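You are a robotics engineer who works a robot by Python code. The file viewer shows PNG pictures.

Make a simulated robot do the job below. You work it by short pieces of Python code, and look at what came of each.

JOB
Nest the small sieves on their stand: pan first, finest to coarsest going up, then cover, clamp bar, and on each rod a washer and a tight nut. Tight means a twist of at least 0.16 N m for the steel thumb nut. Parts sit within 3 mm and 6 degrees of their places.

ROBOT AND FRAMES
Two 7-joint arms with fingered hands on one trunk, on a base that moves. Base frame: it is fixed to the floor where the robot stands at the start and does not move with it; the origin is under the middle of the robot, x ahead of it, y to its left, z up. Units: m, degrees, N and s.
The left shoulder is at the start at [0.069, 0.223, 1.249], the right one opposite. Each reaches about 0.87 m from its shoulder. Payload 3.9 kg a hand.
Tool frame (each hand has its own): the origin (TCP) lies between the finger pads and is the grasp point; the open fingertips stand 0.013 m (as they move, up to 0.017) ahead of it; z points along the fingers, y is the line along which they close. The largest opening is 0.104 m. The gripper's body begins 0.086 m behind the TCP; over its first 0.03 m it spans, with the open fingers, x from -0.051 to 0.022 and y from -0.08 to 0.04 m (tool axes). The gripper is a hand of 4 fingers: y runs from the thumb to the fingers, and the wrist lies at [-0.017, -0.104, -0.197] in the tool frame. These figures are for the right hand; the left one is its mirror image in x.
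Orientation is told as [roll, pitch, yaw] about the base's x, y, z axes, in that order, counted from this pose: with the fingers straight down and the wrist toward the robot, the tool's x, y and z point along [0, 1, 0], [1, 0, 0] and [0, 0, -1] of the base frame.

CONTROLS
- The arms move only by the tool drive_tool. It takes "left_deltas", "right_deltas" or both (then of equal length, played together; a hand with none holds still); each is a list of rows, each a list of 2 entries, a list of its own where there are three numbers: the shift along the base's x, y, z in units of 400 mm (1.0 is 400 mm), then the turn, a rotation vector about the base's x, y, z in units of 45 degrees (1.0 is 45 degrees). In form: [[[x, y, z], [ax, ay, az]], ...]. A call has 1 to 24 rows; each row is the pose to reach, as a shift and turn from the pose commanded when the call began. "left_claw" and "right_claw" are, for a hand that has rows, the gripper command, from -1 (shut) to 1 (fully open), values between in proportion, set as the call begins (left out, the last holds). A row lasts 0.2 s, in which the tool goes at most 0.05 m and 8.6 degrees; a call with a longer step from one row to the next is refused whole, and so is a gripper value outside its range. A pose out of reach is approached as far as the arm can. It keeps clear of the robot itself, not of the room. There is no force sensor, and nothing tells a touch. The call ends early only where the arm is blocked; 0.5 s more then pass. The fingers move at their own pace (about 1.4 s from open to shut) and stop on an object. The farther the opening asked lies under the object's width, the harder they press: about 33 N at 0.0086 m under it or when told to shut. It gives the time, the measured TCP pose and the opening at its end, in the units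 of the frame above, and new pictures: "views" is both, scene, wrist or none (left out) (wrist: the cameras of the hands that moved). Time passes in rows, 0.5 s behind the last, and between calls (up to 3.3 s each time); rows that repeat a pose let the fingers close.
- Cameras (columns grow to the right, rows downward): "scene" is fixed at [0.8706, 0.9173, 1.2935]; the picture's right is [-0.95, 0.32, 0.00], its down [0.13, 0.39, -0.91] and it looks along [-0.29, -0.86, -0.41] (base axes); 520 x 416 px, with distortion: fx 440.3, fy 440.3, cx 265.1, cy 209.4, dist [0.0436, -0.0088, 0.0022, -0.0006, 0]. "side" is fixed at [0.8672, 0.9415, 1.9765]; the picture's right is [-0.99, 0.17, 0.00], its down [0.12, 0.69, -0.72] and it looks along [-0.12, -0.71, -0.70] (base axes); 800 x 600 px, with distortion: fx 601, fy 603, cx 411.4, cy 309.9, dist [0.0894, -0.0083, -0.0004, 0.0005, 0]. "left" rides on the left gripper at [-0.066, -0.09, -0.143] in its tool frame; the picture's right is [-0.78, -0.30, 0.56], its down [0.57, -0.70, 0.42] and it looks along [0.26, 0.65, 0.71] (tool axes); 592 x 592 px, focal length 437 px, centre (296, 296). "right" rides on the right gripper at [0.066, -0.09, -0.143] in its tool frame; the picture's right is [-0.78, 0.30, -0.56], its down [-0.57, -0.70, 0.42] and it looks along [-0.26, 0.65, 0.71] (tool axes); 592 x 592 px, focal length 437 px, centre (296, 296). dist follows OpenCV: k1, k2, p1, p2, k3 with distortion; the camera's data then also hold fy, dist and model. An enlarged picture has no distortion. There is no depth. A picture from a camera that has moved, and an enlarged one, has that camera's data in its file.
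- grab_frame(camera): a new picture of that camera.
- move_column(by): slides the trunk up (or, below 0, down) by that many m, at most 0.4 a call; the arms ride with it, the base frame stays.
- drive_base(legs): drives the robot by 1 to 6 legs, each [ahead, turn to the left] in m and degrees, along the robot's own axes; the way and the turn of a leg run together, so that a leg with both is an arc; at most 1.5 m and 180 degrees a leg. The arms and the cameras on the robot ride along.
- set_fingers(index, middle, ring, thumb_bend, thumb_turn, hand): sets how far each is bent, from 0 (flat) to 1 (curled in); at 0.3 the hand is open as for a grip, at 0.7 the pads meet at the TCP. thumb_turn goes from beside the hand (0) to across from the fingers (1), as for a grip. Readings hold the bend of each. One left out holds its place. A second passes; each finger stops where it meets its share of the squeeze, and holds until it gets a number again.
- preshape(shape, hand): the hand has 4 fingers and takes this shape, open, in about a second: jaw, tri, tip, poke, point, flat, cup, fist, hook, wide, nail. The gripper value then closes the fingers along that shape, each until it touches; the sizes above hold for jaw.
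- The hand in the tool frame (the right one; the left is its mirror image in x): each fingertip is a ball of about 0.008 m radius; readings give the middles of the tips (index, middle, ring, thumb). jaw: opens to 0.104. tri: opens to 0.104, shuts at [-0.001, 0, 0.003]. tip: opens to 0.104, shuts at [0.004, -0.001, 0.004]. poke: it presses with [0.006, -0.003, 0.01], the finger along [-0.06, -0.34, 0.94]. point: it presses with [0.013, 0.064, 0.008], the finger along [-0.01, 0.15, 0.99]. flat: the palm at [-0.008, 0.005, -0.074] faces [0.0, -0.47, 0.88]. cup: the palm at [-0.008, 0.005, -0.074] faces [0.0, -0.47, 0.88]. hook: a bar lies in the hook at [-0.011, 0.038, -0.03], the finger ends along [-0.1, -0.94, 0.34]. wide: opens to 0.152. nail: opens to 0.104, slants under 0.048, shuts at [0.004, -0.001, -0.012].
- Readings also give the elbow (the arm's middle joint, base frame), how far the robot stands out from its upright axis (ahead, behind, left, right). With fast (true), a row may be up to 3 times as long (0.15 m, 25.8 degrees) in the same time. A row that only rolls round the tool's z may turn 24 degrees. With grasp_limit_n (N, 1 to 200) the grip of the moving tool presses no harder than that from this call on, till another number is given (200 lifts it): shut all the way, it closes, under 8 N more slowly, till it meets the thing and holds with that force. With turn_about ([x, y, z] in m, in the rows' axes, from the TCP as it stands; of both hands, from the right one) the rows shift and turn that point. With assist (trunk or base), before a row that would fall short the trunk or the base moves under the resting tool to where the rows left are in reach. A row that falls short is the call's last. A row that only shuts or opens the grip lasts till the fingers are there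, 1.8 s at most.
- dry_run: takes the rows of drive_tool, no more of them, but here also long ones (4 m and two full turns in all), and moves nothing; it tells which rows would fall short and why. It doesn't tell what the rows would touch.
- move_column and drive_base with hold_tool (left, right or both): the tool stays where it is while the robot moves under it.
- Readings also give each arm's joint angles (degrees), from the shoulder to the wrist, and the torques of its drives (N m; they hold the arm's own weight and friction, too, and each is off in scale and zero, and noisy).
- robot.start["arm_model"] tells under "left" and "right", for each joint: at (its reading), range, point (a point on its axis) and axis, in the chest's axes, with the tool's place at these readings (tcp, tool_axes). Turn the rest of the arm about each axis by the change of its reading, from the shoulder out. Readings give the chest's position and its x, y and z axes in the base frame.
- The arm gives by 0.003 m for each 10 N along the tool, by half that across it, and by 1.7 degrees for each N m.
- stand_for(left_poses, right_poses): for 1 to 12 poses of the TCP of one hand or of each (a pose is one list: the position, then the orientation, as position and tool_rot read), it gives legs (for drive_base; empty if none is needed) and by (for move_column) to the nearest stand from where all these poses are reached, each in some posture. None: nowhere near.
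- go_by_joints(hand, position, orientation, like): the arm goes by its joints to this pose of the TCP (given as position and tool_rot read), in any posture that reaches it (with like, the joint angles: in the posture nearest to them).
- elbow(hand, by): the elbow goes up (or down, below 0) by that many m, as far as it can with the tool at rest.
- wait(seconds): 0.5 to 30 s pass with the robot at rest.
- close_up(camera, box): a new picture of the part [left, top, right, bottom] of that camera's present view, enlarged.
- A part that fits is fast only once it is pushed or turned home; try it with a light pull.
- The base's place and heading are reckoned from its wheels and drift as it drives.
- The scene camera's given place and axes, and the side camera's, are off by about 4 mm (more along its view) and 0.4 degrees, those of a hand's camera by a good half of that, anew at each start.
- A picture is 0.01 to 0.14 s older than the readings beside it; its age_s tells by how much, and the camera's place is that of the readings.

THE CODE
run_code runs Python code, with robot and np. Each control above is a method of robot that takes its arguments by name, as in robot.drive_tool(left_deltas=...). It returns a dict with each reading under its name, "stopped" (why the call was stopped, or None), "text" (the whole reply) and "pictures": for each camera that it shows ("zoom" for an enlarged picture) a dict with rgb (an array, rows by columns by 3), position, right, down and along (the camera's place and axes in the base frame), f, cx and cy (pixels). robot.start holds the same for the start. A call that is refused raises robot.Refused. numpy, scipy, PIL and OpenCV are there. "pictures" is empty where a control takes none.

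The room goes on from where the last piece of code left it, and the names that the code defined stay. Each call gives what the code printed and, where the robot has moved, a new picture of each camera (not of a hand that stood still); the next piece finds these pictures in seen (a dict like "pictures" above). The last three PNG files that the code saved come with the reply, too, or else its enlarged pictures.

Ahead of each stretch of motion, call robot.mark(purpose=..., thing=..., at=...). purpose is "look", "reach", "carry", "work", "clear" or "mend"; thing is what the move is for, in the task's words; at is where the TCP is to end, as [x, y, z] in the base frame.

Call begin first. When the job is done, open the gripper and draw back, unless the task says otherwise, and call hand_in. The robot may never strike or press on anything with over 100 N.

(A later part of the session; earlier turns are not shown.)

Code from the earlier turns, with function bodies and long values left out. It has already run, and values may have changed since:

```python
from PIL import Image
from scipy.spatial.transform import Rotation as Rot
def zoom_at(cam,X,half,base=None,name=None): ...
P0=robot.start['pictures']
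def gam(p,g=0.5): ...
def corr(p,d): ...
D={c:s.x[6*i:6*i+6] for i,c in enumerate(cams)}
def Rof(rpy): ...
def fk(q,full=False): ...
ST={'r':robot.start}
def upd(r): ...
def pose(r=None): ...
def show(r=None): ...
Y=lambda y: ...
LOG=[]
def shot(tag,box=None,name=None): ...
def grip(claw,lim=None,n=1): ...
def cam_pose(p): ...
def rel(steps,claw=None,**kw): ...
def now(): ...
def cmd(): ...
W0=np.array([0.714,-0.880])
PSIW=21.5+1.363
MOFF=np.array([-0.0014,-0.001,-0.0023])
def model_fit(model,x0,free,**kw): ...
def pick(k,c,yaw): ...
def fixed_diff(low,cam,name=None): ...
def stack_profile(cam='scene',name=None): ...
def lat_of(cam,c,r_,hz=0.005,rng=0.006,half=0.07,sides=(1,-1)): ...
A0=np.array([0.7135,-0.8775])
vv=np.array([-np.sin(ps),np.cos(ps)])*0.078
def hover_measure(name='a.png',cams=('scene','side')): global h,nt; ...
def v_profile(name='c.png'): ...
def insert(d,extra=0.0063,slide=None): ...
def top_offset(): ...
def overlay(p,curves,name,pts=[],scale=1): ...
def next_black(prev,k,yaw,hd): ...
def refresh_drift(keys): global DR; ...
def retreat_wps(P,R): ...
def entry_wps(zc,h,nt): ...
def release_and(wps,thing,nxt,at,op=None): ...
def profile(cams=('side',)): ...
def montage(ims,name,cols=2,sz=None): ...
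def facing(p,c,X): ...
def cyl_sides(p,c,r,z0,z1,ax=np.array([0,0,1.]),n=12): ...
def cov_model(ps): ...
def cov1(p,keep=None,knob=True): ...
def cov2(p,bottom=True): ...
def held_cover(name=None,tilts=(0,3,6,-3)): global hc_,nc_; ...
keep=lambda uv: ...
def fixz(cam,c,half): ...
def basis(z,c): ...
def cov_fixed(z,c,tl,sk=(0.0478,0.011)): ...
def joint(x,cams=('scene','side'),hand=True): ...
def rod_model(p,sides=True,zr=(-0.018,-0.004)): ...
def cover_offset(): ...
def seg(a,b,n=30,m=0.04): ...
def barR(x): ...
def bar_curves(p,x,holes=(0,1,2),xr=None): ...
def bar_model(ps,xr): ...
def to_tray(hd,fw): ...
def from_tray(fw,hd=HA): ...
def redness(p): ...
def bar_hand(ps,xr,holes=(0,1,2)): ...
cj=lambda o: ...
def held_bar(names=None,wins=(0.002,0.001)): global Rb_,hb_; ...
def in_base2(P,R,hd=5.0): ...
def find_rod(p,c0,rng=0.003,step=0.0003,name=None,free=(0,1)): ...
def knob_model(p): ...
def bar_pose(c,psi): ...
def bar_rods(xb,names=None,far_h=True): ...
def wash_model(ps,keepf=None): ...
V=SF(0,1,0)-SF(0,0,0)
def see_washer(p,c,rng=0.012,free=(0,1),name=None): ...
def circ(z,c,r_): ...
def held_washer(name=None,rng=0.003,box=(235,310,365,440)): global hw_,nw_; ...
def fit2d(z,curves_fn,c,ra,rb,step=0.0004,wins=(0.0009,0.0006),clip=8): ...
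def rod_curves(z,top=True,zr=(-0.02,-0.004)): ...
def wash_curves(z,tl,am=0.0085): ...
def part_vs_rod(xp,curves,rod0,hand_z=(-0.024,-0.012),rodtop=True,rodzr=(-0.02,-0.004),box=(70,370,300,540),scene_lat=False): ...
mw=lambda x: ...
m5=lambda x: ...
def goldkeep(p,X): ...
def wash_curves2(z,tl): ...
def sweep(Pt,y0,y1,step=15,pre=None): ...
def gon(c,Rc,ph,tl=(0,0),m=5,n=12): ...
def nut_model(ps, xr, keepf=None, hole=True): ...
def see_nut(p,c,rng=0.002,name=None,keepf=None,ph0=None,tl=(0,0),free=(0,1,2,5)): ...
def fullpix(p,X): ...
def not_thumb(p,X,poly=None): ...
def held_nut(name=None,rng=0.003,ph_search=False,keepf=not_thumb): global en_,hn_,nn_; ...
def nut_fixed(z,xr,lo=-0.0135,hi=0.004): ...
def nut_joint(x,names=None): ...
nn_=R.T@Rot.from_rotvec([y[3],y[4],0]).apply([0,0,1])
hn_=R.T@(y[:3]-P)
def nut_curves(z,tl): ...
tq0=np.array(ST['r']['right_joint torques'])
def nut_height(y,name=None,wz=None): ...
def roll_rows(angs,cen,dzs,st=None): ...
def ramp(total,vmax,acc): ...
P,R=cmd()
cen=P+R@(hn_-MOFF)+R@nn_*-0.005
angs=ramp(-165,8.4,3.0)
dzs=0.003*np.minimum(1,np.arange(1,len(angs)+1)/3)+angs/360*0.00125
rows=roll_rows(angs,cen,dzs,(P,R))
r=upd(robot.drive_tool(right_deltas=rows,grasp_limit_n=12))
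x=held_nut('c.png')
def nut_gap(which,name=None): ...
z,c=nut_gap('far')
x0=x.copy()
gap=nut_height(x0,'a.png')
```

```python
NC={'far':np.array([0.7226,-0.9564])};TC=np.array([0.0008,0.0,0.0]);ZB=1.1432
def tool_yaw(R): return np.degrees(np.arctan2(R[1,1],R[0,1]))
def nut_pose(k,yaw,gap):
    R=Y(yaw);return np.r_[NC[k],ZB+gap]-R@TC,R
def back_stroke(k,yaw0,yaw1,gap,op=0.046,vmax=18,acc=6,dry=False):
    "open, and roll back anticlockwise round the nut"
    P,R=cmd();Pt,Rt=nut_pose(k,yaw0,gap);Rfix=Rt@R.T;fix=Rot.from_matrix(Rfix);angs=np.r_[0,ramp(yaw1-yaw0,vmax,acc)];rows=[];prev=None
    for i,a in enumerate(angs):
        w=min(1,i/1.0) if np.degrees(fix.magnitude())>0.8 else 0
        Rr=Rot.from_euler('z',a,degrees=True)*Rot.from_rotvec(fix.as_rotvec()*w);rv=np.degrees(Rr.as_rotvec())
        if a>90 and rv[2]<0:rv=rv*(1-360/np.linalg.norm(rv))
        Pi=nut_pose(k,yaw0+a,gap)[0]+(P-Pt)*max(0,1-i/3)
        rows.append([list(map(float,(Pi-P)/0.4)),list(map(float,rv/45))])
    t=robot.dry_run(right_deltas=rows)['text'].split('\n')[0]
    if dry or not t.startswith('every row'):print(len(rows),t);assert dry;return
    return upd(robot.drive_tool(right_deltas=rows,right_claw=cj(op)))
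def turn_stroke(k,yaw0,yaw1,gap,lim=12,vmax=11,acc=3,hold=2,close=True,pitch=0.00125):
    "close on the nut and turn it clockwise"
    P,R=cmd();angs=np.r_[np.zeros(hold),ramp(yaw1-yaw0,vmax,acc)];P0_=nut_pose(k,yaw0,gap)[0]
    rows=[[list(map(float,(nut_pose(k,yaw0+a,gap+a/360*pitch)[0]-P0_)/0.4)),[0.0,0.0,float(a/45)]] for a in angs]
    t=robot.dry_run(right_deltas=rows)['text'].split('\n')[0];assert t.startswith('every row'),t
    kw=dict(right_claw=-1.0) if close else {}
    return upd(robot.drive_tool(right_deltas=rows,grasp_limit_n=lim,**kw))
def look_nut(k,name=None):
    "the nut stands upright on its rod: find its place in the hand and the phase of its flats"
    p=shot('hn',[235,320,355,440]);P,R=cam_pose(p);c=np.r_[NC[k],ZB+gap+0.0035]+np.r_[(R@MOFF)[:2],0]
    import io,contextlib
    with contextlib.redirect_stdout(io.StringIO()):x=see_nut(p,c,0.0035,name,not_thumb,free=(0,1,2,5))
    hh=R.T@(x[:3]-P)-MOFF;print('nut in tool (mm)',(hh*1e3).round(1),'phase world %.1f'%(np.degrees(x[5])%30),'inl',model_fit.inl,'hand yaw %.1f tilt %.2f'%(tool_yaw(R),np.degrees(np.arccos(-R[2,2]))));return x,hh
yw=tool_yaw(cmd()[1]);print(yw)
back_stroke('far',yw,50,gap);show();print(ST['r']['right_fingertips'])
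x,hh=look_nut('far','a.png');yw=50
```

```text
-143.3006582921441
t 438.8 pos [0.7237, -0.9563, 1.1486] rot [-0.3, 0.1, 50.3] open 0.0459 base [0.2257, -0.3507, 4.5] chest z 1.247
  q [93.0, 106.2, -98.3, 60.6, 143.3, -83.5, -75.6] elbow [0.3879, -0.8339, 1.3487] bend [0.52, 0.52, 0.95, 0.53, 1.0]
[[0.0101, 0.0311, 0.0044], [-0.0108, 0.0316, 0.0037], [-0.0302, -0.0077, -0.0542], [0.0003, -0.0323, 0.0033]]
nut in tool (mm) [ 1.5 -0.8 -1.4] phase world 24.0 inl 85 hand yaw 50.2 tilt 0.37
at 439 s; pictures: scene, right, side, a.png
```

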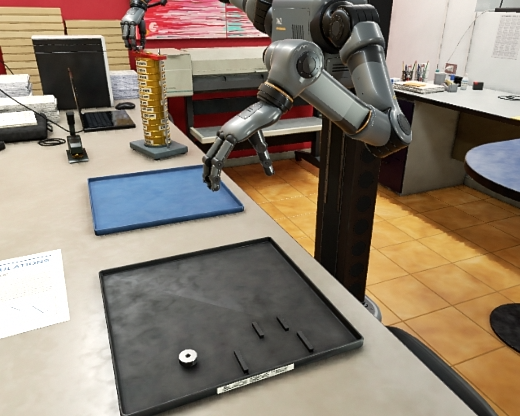

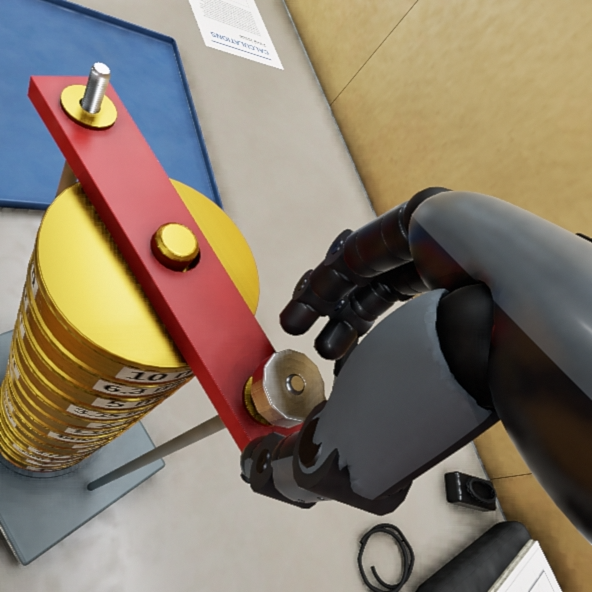

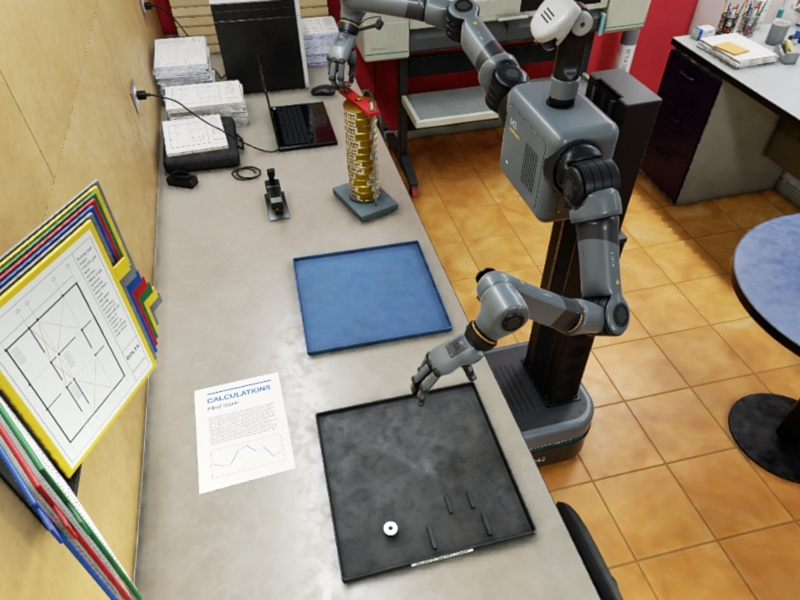

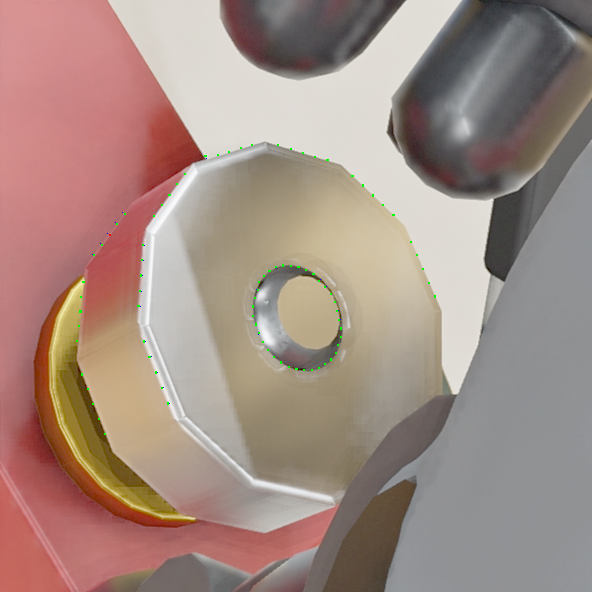

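```python
def after_turn(k,name=None):
    global gap
    r=ST['r'];x,hh=look_nut(k);x0=x.copy();x0[3:5]=0
    import io,contextlib
    with contextlib.redirect_stdout(io.StringIO()):g_=nut_height(x0,name)
    print('t',r['clock'],'gap %.2f'%(g_*1e3),'open',r['right_opening'],'q',r['right_joint angles'],'tq',r['right_joint torques']);return g_,x
turn_stroke('far',50,-140,gap);print(ST['r']['right_fingertips'])
g_,x=after_turn('far','a.png');print('expected',gap*1e3-190/360*1.25,(24-190)%30)
```

```text
[[0.0072, 0.0178, 0.0051], [-0.0111, 0.014, 0.0029], [-0.0299, -0.0038, -0.0644], [-0.0002, -0.0197, 0.003]]
nut in tool (mm) [ 1.2  0.6 -0.1] phase world 22.1 inl 85 hand yaw -139.8 tilt 0.36
t 444.4 gap 4.53 open 0.018 q [84.0, 95.8, -88.2, 81.1, 84.4, -115.0, 141.2] tq [12.7, 4.03, 9.85, -2.85, -2.14, 0.48, 0.2]
expected 4.63805964284698 14
at 444 s; pictures: scene, right, side, a.png
```

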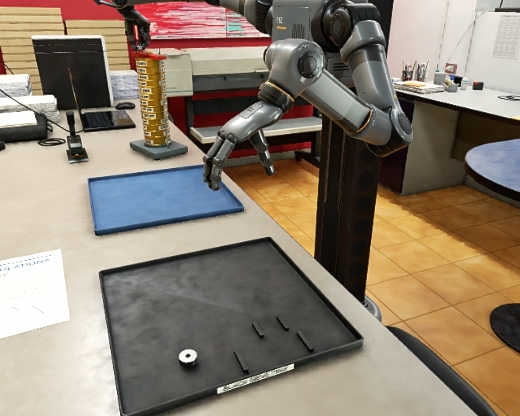

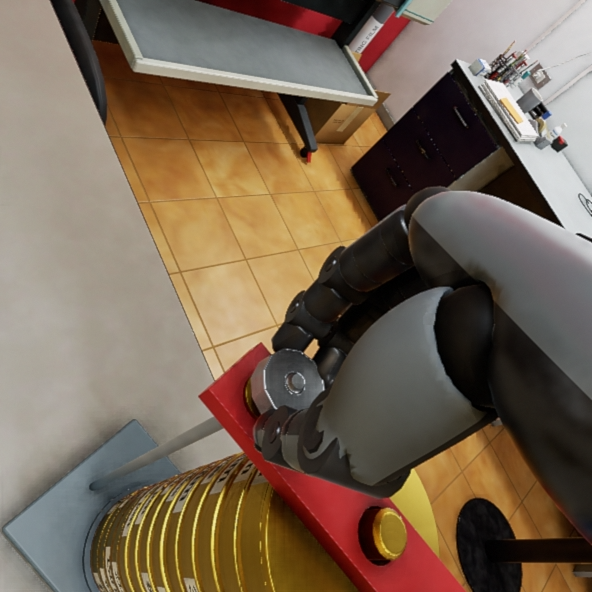

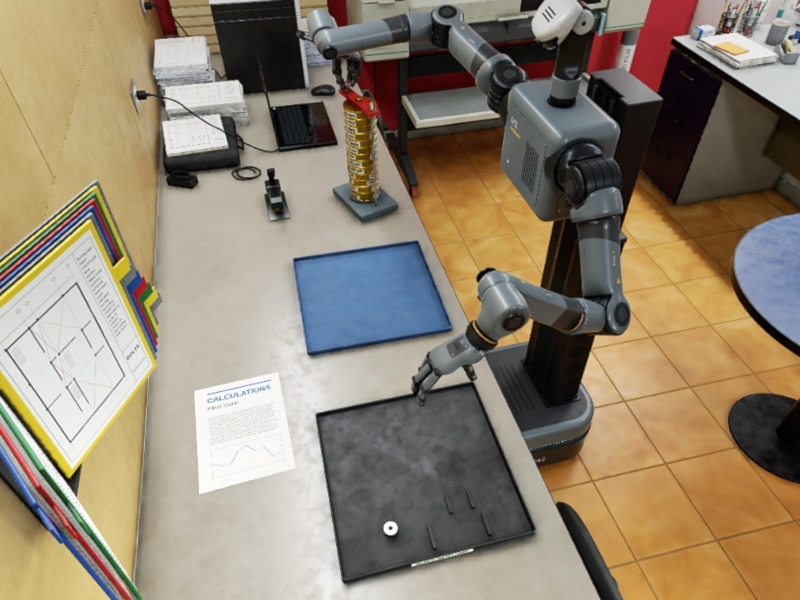

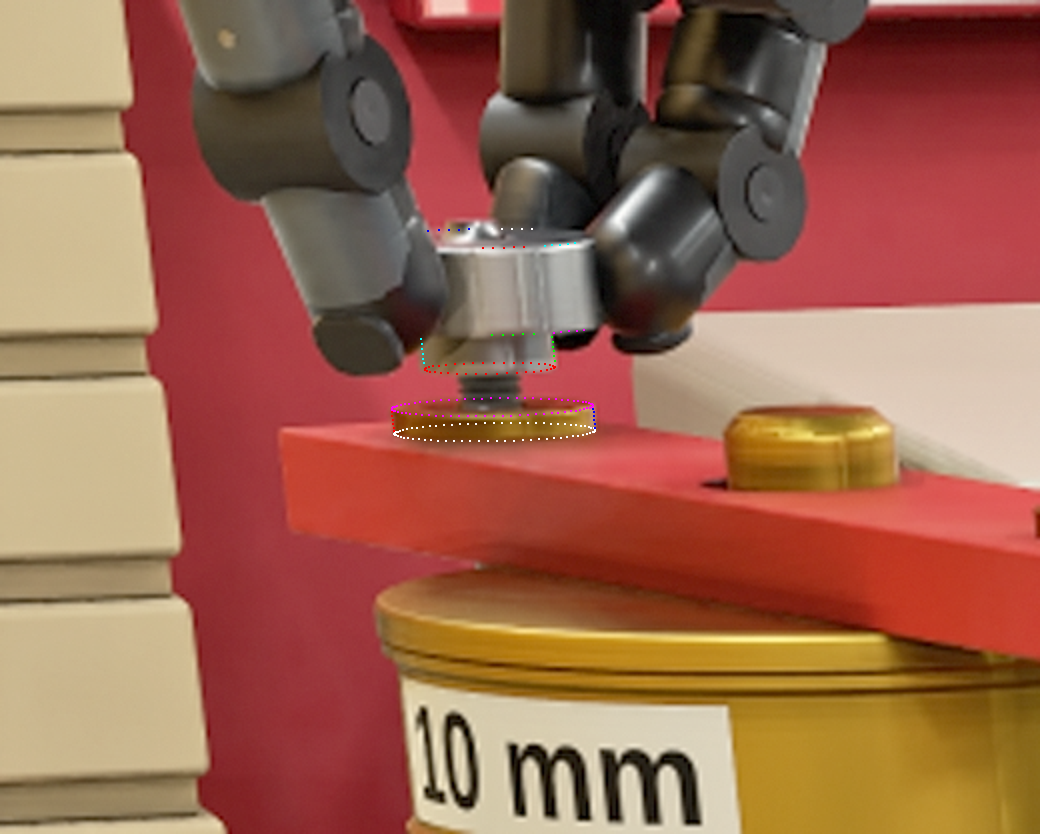

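```python
def stand_shift(): return [round(lat_of('side',np.r_[A0+vv,z],0.004,0.01,half=0.04),1) for z in (0.81,1.07)]
def cycles(k,n,y0,y1,stop=0.0009,lim=12):
    global gap
    for i in range(n):
        if gap<stop:break
        r=back_stroke(k,y1,y0,gap)
        if r.get('stopped'):return
        x,hh=look_nut(k)
        if np.linalg.norm(hh[:2])>0.0035 or abs(hh[2]+0.0012)>0.003:print('off centre');return
        r=turn_stroke(k,y0,y1,gap,lim)
        if r.get('stopped'):return
        g_,x=after_turn(k,'a.png');exp=gap-(abs(y1-y0)-6)/360*0.00125;ss=stand_shift();print('   expected %.2f'%(exp*1e3),'stand',ss)
        if abs(g_-exp)>0.0004 or abs(ss[0]-0.6)>0.7:print('check');gap=g_;return
        gap=0.5*(g_+exp)
gap=0.0046;print(stand_shift())
cycles('far',5,50,-140);print(gap)
```

```text
[np.float64(0.6), np.float64(0.0)]
nut in tool (mm) [ 1.4 -1.1 -1. ] phase world 22.1 inl 77 hand yaw 50.1 tilt 0.17
nut in tool (mm) [0.9 1.6 0.4] phase world 17.5 inl 77 hand yaw -139.8 tilt 0.34
t 454.2 gap 4.09 open 0.0209 q [80.4, 95.5, -83.9, 80.8, 83.7, -115.6, 141.0] tq [13.05, 4.81, 9.7, -2.17, -1.73, 0.4, 0.14]
   expected 3.96 stand [np.float64(0.6), np.float64(0.0)]
nut in tool (mm) [ 1.9 -2.4 -1.4] phase world 18.3 inl 73 hand yaw 50.2 tilt 0.51
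nut in tool (mm) [ 1.9 -1.5 -1.1] phase world 16.1 inl 74 hand yaw -140.0 tilt 0.32
t 464.3 gap 3.42 open 0.0185 q [85.7, 95.7, -90.2, 80.7, 84.7, -114.9, 141.2] tq [12.39, 2.79, 9.71, -2.54, -1.82, 0.88, 0.2]
   expected 3.39 stand [np.float64(0.6), np.float64(0.0)]
nut in tool (mm) [ 0.8  0.1 -0.3] phase world 19.0 inl 68 hand yaw 50.2 tilt 0.26
nut in tool (mm) [ 1.6  0.8 -0.3] phase world 18.5 inl 72 hand yaw -139.6 tilt 0.20
t 474.3 gap 2.71 open 0.0202 q [81.2, 95.8, -85.4, 81.5, 83.9, -115.1, 141.3] tq [12.32, 4.72, 9.66, -2.01, -1.53, 0.24, 0.09]
   expected 2.77 stand [np.float64(0.6), np.float64(0.0)]
nut in tool (mm) [ 1.9 -0.5 -0.5] phase world 18.5 inl 72 hand yaw 50.1 tilt 0.26
nut in tool (mm) [ 1.3  0.2 -0.5] phase world 16.9 inl 67 hand yaw -140.1 tilt 0.19
t 484.3 gap 1.92 open 0.0206 q [85.4, 95.3, -90.0, 80.3, 84.6, -115.1, 140.9] tq [11.82, 4.08, 8.92, -2.67, -1.83, 0.39, 0.12]
   expected 2.10 stand [np.float64(0.6), np.float64(0.0)]
nut in tool (mm) [ 1.6 -0.8 -1.3] phase world 17.6 inl 69 hand yaw 50.4 tilt 0.47
nut in tool (mm) [0.  1.1 0.4] phase world 13.7 inl 71 hand yaw -139.7 tilt 0.31
t 494.4 gap 1.38 open 0.0202 q [85.1, 95.4, -89.7, 80.7, 84.4, -115.1, 140.9] tq [12.31, 5.04, 9.56, -2.0, -1.63, 0.15, 0.1]
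   expected 1.37 stand [np.float64(0.6), np.float64(0.0)]
0.0013744143617448875
at 494 s; pictures: scene, side, a.png
```

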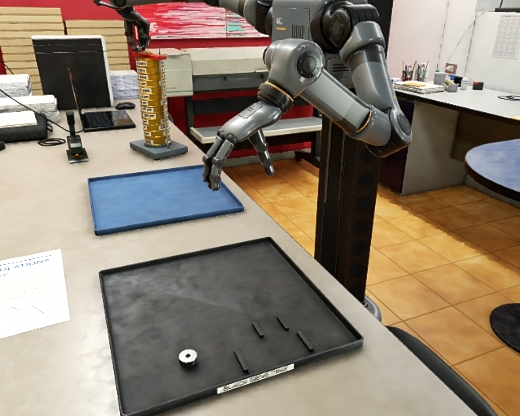

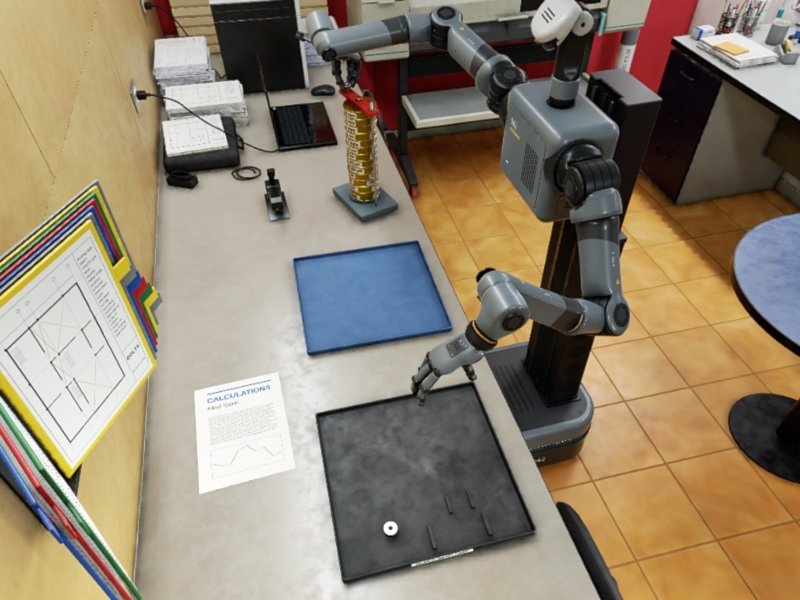

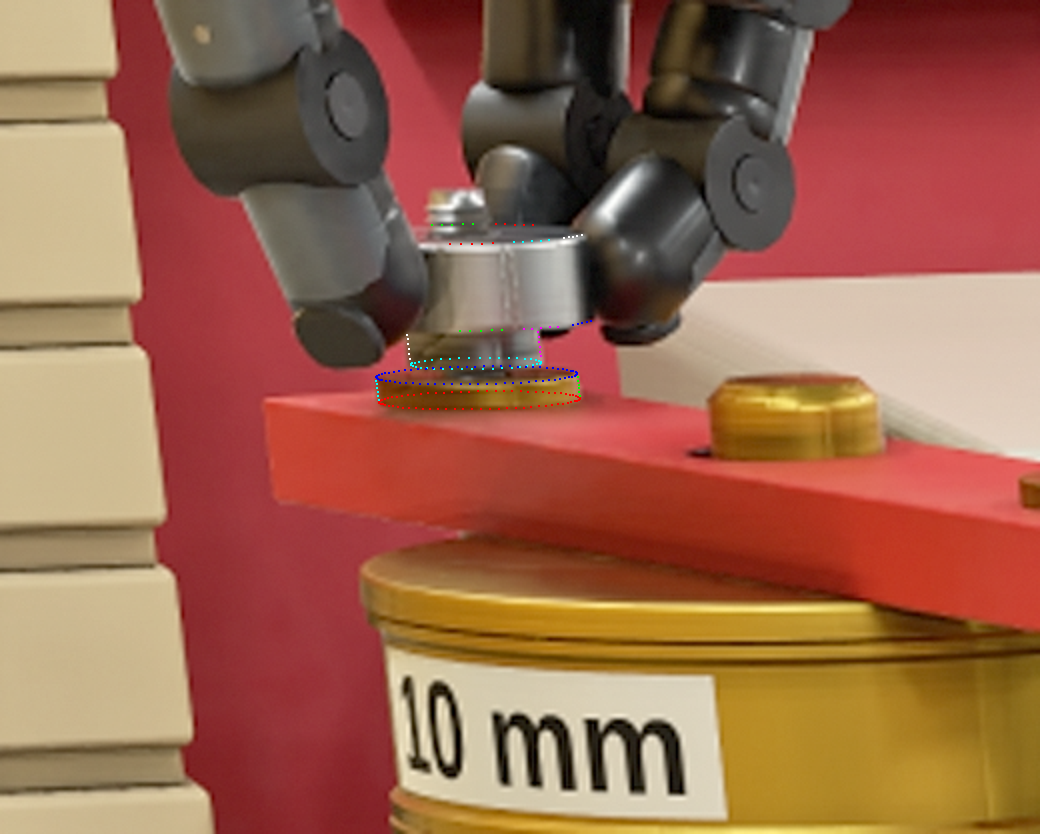

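```python
cycles('far',1,50,-140)
back_stroke('far',-140,50,gap);x,hh=look_nut('far')
ang=float(np.clip((gap-0.00018)/0.00125*360+8,60,190));print('last stroke',ang)
turn_stroke('far',50,50-ang,gap);g_,x=after_turn('far','a.png');exp=gap-(ang-8)/360*0.00125;print(exp);gap=0.5*(g_+exp);yw=50-ang
zoom_at('scene',np.r_[W0,1.135],0.055,corr(P0['scene'],D['scene']),'b.png');
```

```text
nut in tool (mm) [ 2.  -1.8 -3.2] phase world 13.3 inl 73 hand yaw 50.4 tilt 0.35
nut in tool (mm) [-0.9 -0.6 -1.3] phase world 23.1 inl 70 hand yaw -139.8 tilt 0.41
t 504.3 gap 0.87 open 0.0198 q [79.8, 95.7, -83.9, 81.3, 83.3, -115.1, 141.4] tq [13.12, 4.7, 9.97, -1.84, -1.32, -0.09, 0.14]
   expected 0.74 stand [np.float64(0.6), np.float64(0.0)]
nut in tool (mm) [ 1.6 -1.4 -2.1] phase world 22.6 inl 68 hand yaw 50.5 tilt 0.36
last stroke 186.67459340206327
nut in tool (mm) [ 9.3 -8.4 -2.6] phase world 6.7 inl 65 hand yaw -136.3 tilt 0.12
t 514.3 gap 1.44 open 0.0038 q [83.9, 97.5, -88.9, 84.2, 83.5, -113.3, 139.1] tq [14.06, 2.65, 11.53, -3.41, -3.28, 2.64, 0.49]
0.00018000000000000004
at 514 s; pictures: scene, right, side, a.png, b.png
```

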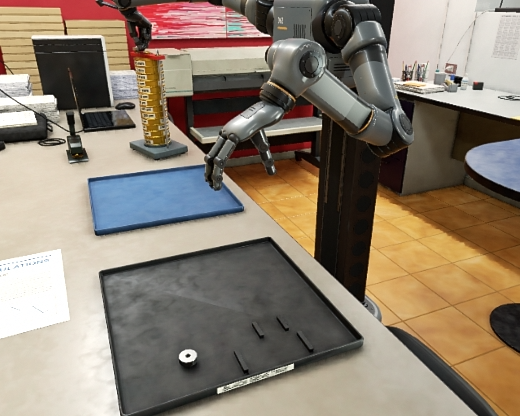

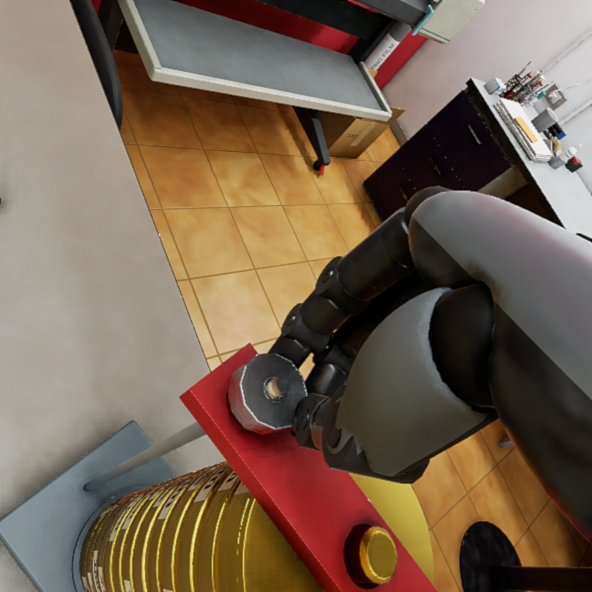

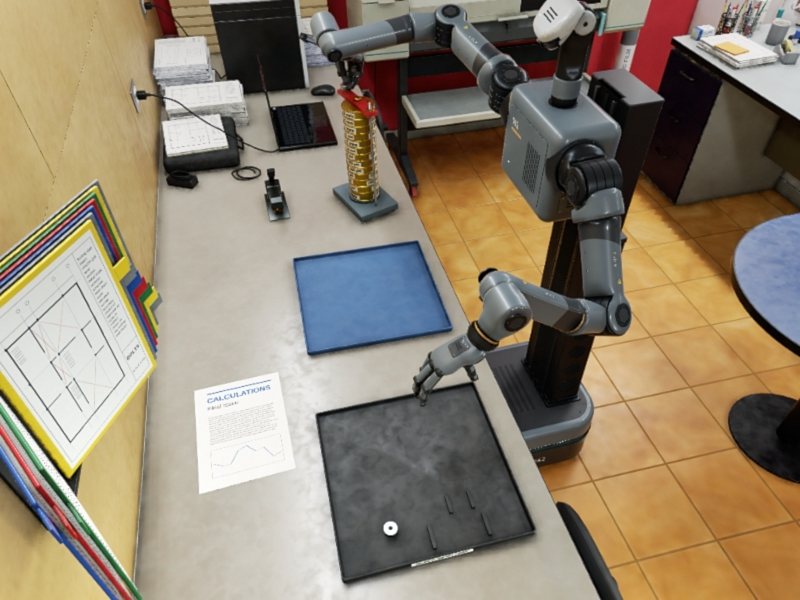

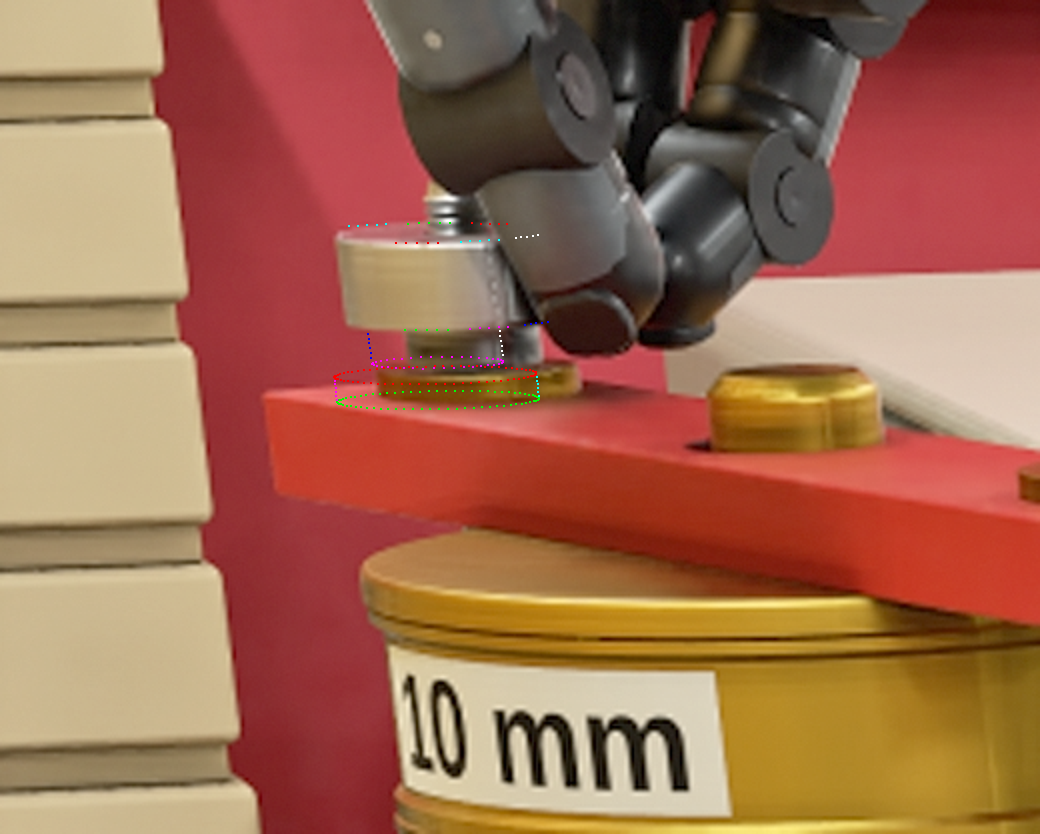

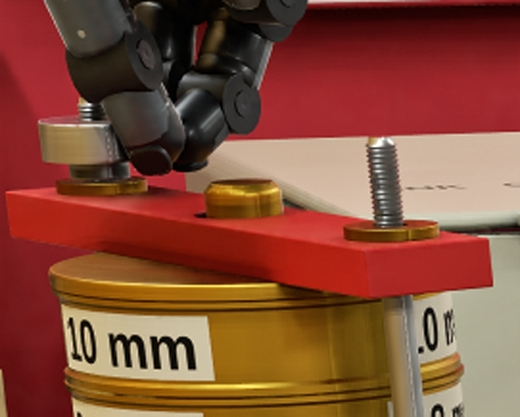

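```python
r=ST['r'];show();print(r['right_fingertips'],cmd()[0],now()[0]);print(stand_shift(),[round(lat_of('scene',np.r_[A0+vv,z],0.004,0.01,half=0.04),1) for z in (0.81,1.07)])
zoom_at('side',np.r_[W0,0.79],0.12,corr(P0['side'],D['side']),'a.png');zoom_at('scene',np.r_[W0,0.79],0.12,corr(P0['scene'],D['scene']),'b.png');shot('hn',[210,310,370,470],'c.png');
```

```text
t 514.3 pos [0.7131, -0.9544, 1.1433] rot [-0.1, 0.0, -136.3] open 0.0038 base [0.2257, -0.3507, 4.5] chest z 1.2477
  q [83.9, 97.5, -88.9, 84.2, 83.5, -113.3, 139.1] elbow [0.4305, -0.8261, 1.3409] bend [0.67, 0.72, 1.0, 0.67, 1.0]
[[0.0075, 0.0109, 0.004], [-0.0102, 0.0041, 0.0018], [-0.0305, -0.005, -0.0645], [-0.0105, -0.0088, 0.0003]] [ 0.7218 -0.9559  1.1429] [ 0.7139 -0.9546  1.144 ]
[np.float64(1.4), np.float64(4.3)] [np.float64(0.7), np.float64(-3.9)]
at 514 s; pictures: scene, side, a.png, b.png, c.png
```

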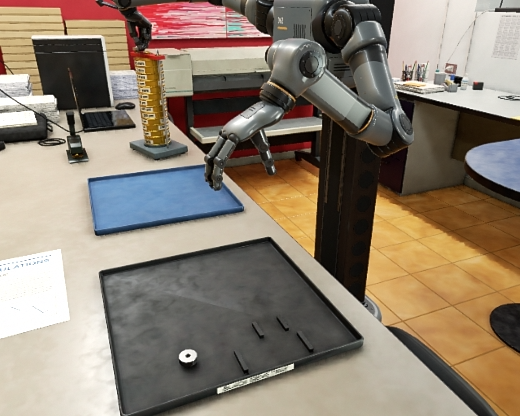

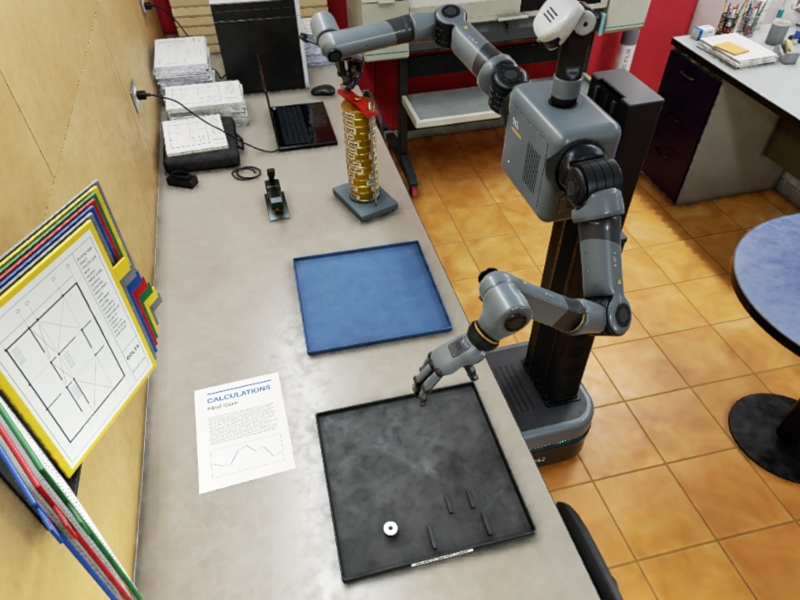

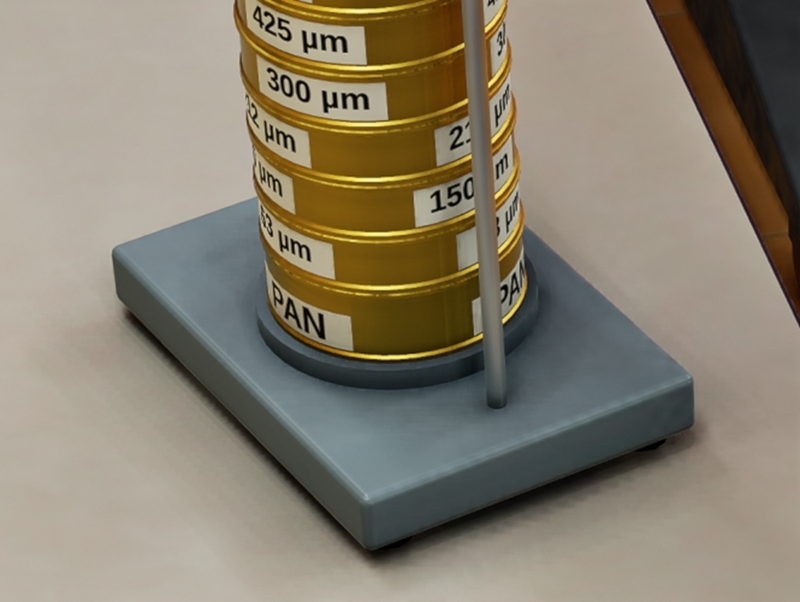

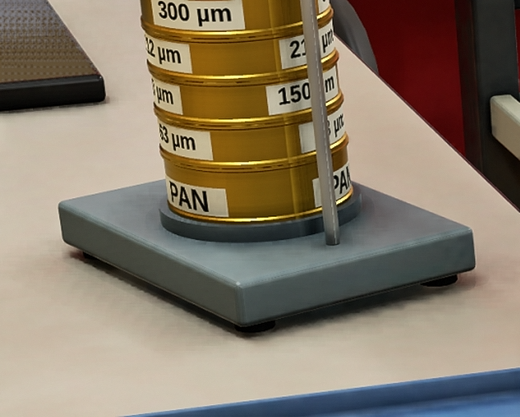

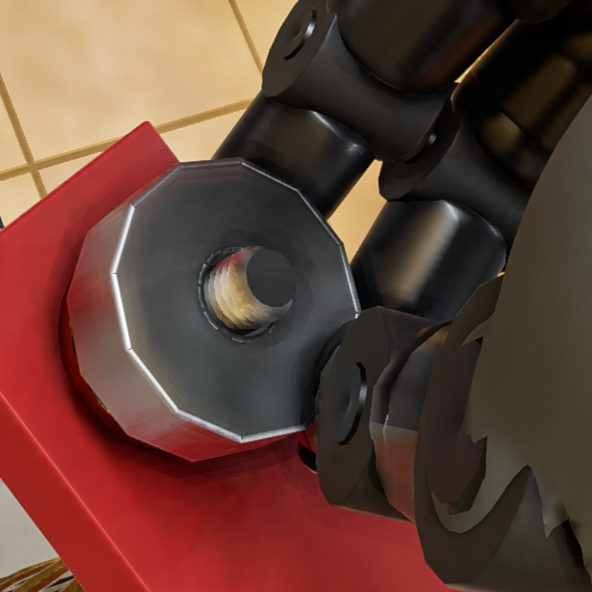

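```python
BAD=dict(ST['r']);robot.mark(purpose='mend',thing='first nut',at=list(map(float,cmd()[0])))
r=grip(cj(0.046),n=2);show();print(r['right_fingertips'],r['right_joint torques'],np.array(BAD['right_joint torques'])-r['right_joint torques'])
print(stand_shift());profile()
x,hh=look_nut('far','c.png');x0=x.copy();x0[3:5]=0;g_=nut_height(x0,'a.png')
zoom_at('scene',np.r_[W0,1.135],0.055,corr(P0['scene'],D['scene']),'b.png');
```

```text
t 515.8 pos [0.7199, -0.9568, 1.1432] rot [-0.1, 0.2, -136.7] open 0.0465 base [0.2257, -0.3507, 4.5] chest z 1.2481
  q [84.0, 96.7, -88.8, 82.8, 83.5, -113.4, 138.9] elbow [0.436, -0.8244, 1.3415] bend [0.52, 0.52, 0.95, 0.52, 1.0]
[[0.0098, 0.0318, 0.0039], [-0.0113, 0.0314, 0.0037], [-0.0295, -0.0062, -0.0534], [-0.0005, -0.0322, 0.0032]] [11.97, 4.79, 8.77, -2.2, -1.38, -0.56, -0.09] [ 2.09 -2.14  2.76 -1.21 -1.9   3.2   0.58]
[np.float64(0.7), np.float64(0.0)]
side near rod [ 0.7  0.  -4.7] far [0.4] 5.9 ring -0.6 levels [-1.6 -0.9 -0.4  0.7  0.8  0.5  0.2  0.4 -0.9 -1.  -0.7 -0.7 -0.4]
nut in tool (mm) [-1.2  2.1 -0.7] phase world 6.6 inl 72 hand yaw -136.7 tilt 0.29
gap hub-washer 0.70 mm [0.0057 0.0048] [0.0057 0.0039] 66 71
at 516 s; pictures: scene, right, left, side, c.png, a.png, b.png
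```

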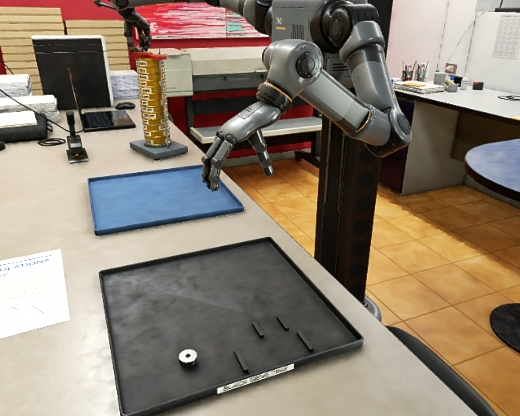

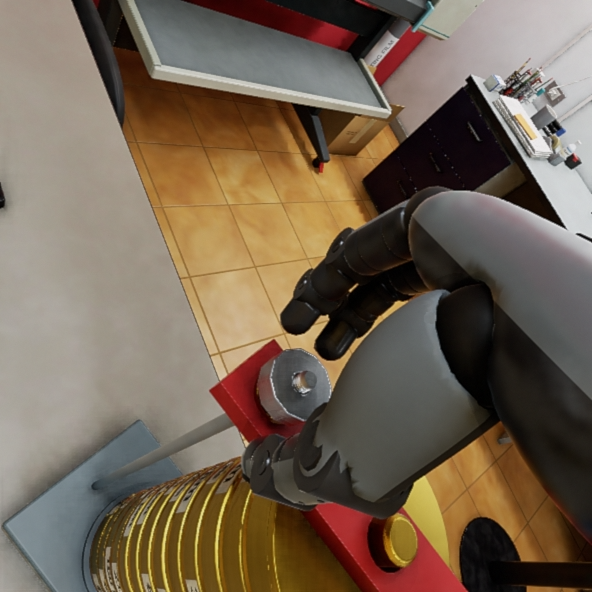

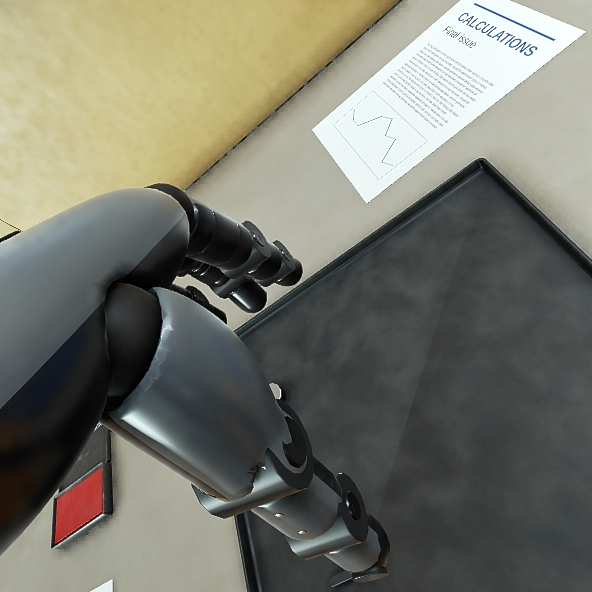

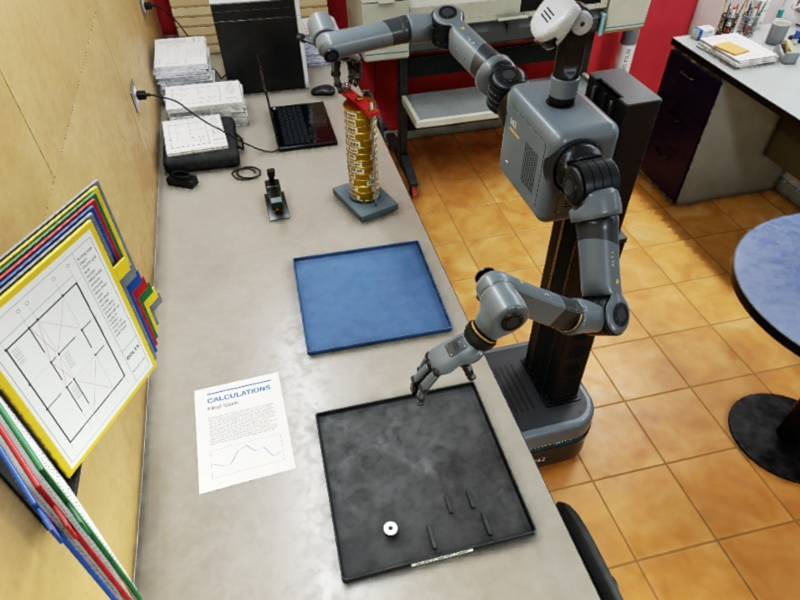

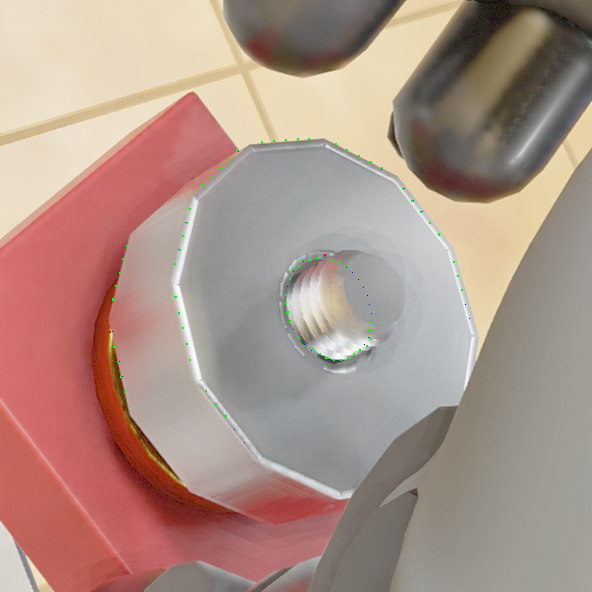

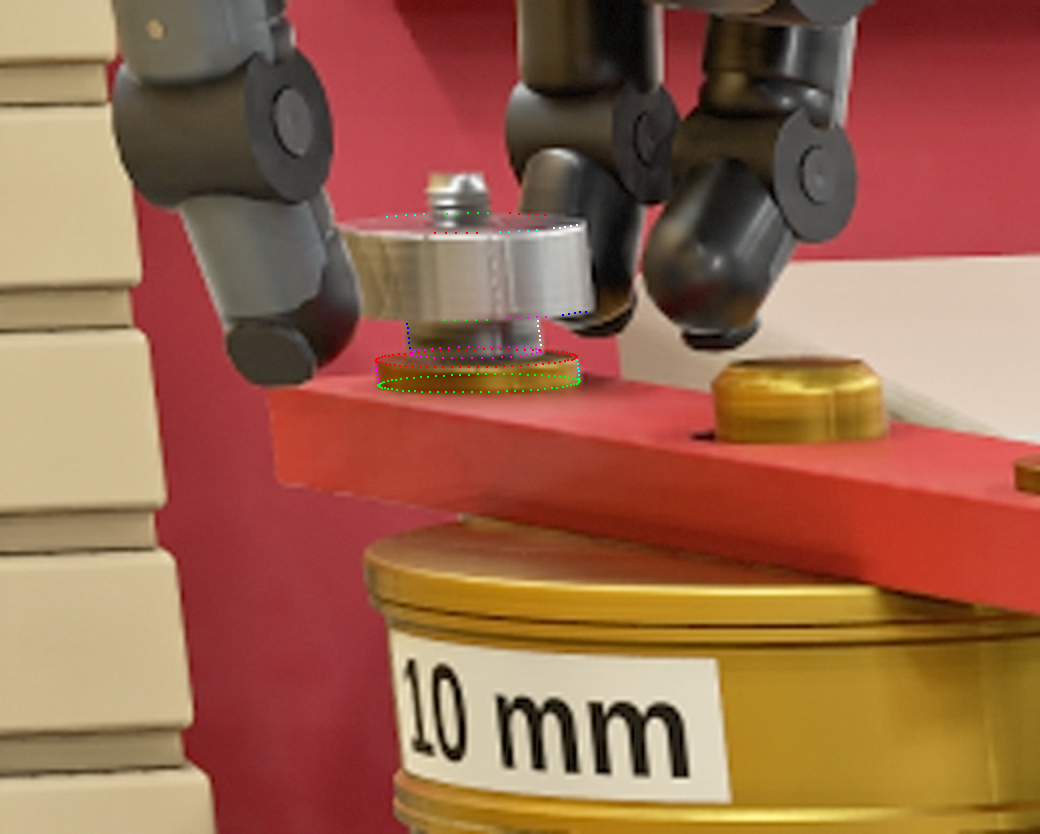

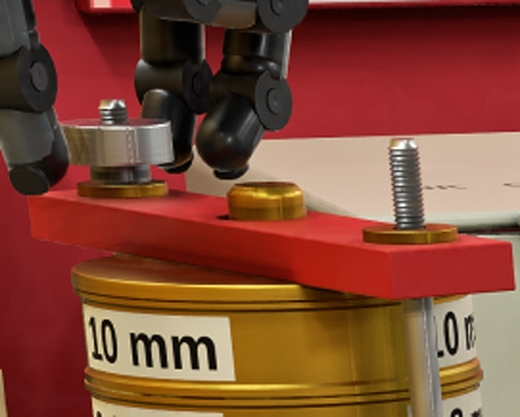

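```python
def jac(r):
    q=np.array(r['right_joint angles']);C=np.array(r['chest axes']).T;P0_,R0_=fk(q);J=np.zeros((6,7))
    for i in range(7):
        dq=np.zeros(7);dq[i]=0.01;P1,R1=fk(q+dq);J[:3,i]=C@(P1-P0_)/np.radians(0.01);J[3:,i]=C@Rot.from_matrix(R1@R0_.T).as_rotvec()/np.radians(0.01)
    return J
SIG=np.array([0.7,0.7,0.5,0.4,0.15,0.15,0.04])
def wrench(r,dtau,about,pm=0.12):
    "force and moment (about the point) that the hand puts on the thing"
    J=jac(r);P=np.array(r['right_position']);a=about-P;S=np.array([[0,-a[2],a[1]],[a[2],0,-a[0]],[-a[1],a[0],0]])
    A=J[:3].T+J[3:].T@S;A=np.c_[A,J[3:].T]/SIG[:,None];b=np.array(dtau)/SIG
    A=np.vstack([A,[[0,0,0,1/pm,0,0],[0,0,0,0,1/pm,0]]]);b=np.r_[b,0,0];w=np.linalg.lstsq(A,b,rcond=None)[0];cv=np.sqrt(np.diag(np.linalg.inv(A.T@A)))
    return w,cv,(A@w-b)
dt=np.array(BAD['right_joint torques'])-ST['r']['right_joint torques'];Pb=np.array(BAD['right_position']);Rb=Rof(BAD['right_tool_rot']);ab=Pb+Rb@np.array([0.0093,-0.0084,0.0024])
w,cv,res=wrench(BAD,dt,ab);print('force',w[:3].round(1),'in tool',(Rb.T@w[:3]).round(1),'moment',w[3:].round(3),'sd',cv.round(2),res.round(1))
print(jac(BAD).round(3))
z,c=nut_gap('far');Image.fromarray(gam(z,0.6)['rgb'][150:290,150:370]).resize((1100,700),Image.BICUBIC).save('a.png')
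```

```text
force [15.3 -7.6  0.1] in tool [16.1 -5.8 -0.2] moment [-0.007 -0.001 -0.005] sd [0.82 0.88 0.97 0.11 0.12 0.09] [ 0.8 -0.1 -0.7 -0.2  0.1  0.  -0.  -0.1 -0. ]
[[ 0.234 -0.336  0.222  0.064 -0.034  0.212  0.014]
 [ 0.129 -0.374  0.135  0.285  0.176  0.003 -0.034]
 [ 0.357  0.148  0.264 -0.094 -0.132 -0.07   0.01 ]
 [ 0.071 -0.081  0.237  0.062  0.989  0.144 -0.433]
 [-0.952 -0.302 -0.931  0.299  0.113 -0.908 -0.416]
 [ 0.297 -0.95   0.276  0.952 -0.1    0.394 -0.8  ]]
at 516 s; pictures: a.png
```

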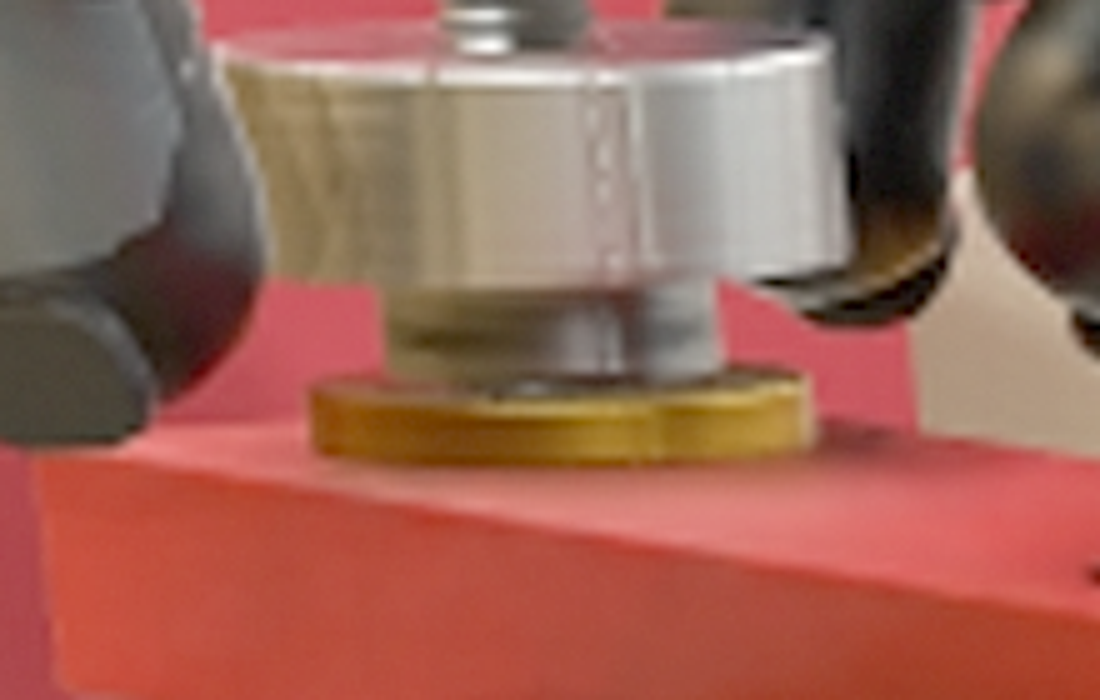

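```python
gap=0.0007;yw=50-ang
NC['far']=NC['far']+(Y(50)@np.array([0.0007,-0.0008,0]))[:2]
robot.mark(purpose='work',thing='first nut',at=list(map(float,nut_pose('far',51.6,gap)[0])))
back_stroke('far',yw,51.6,gap);yw=51.6;show()
x,hh=look_nut('far');OPEN0=dict(ST['r']);ph0=np.degrees(x[5]);hy0=tool_yaw(cam_pose(LOG[-1])[1])
assert np.linalg.norm(hh[:2])<0.003
r=grip(-1,22,n=3);BASE0=dict(r);print(r['right_fingertips'],r['right_opening'],OPEN0['right_joint torques'],r['right_joint torques'])
def twist_state(k,name=None):
    r=ST['r'];x,hh=look_nut(k,name);P,R=pose();ab=P+R@(hh+[0,0,0.005]);T=np.array(r['right_fingertips'])
    w,cv,res=wrench(r,np.array(r['right_joint torques'])-OPEN0['right_joint torques'],ab)
    print('  tips',(T[[0,1,3]]*1e3).round(1).tolist(),'open',r['right_opening'],'tq',r['right_joint torques'])
    print('  force in tool',(R.T@w[:3]).round(1),'twist (clockwise) %.3f +- %.2f'%(-w[5],cv[5]),'stand',stand_shift());return x,hh,T,w
x,hh,T,w=twist_state('far','a.png')
```

```text
t 519.2 pos [0.7218, -0.9575, 1.1444] rot [0.0, 0.0, 52.0] open 0.0464 base [0.2257, -0.3507, 4.5] chest z 1.2496
  q [93.4, 104.8, -100.4, 58.7, 145.0, -84.5, -78.3] elbow [0.3953, -0.8347, 1.3504] bend [0.52, 0.52, 0.95, 0.52, 1.0]
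nut in tool (mm) [ 1.7 -0.2 -1.4] phase world 7.2 inl 71 hand yaw 52.0 tilt 0.04
[[0.0081, 0.0179, 0.0031], [-0.0107, 0.0158, 0.0041], [-0.0301, -0.0072, -0.063], [-0.0012, -0.0206, 0.0032]] 0.0204 [9.02, 1.3, 7.81, -2.15, -0.1, 0.13, 0.01] [9.07, 0.7, 8.04, -2.42, 0.22, -0.01, 0.04]
nut in tool (mm) [ 1.   0.6 -2.1] phase world 6.5 inl 74 hand yaw 52.0 tilt 0.07
  tips [[8.1, 17.9, 3.1], [-10.7, 15.8, 4.1], [-1.2, -20.6, 3.2]] open 0.0204 tq [9.07, 0.7, 8.04, -2.42, 0.22, -0.01, 0.04]
  force in tool [ 0.6  0.5 -0.8] twist (clockwise) -0.016 +- 0.08 stand [np.float64(0.6), np.float64(0.0)]
at 521 s; pictures: scene, right, side, a.png
```

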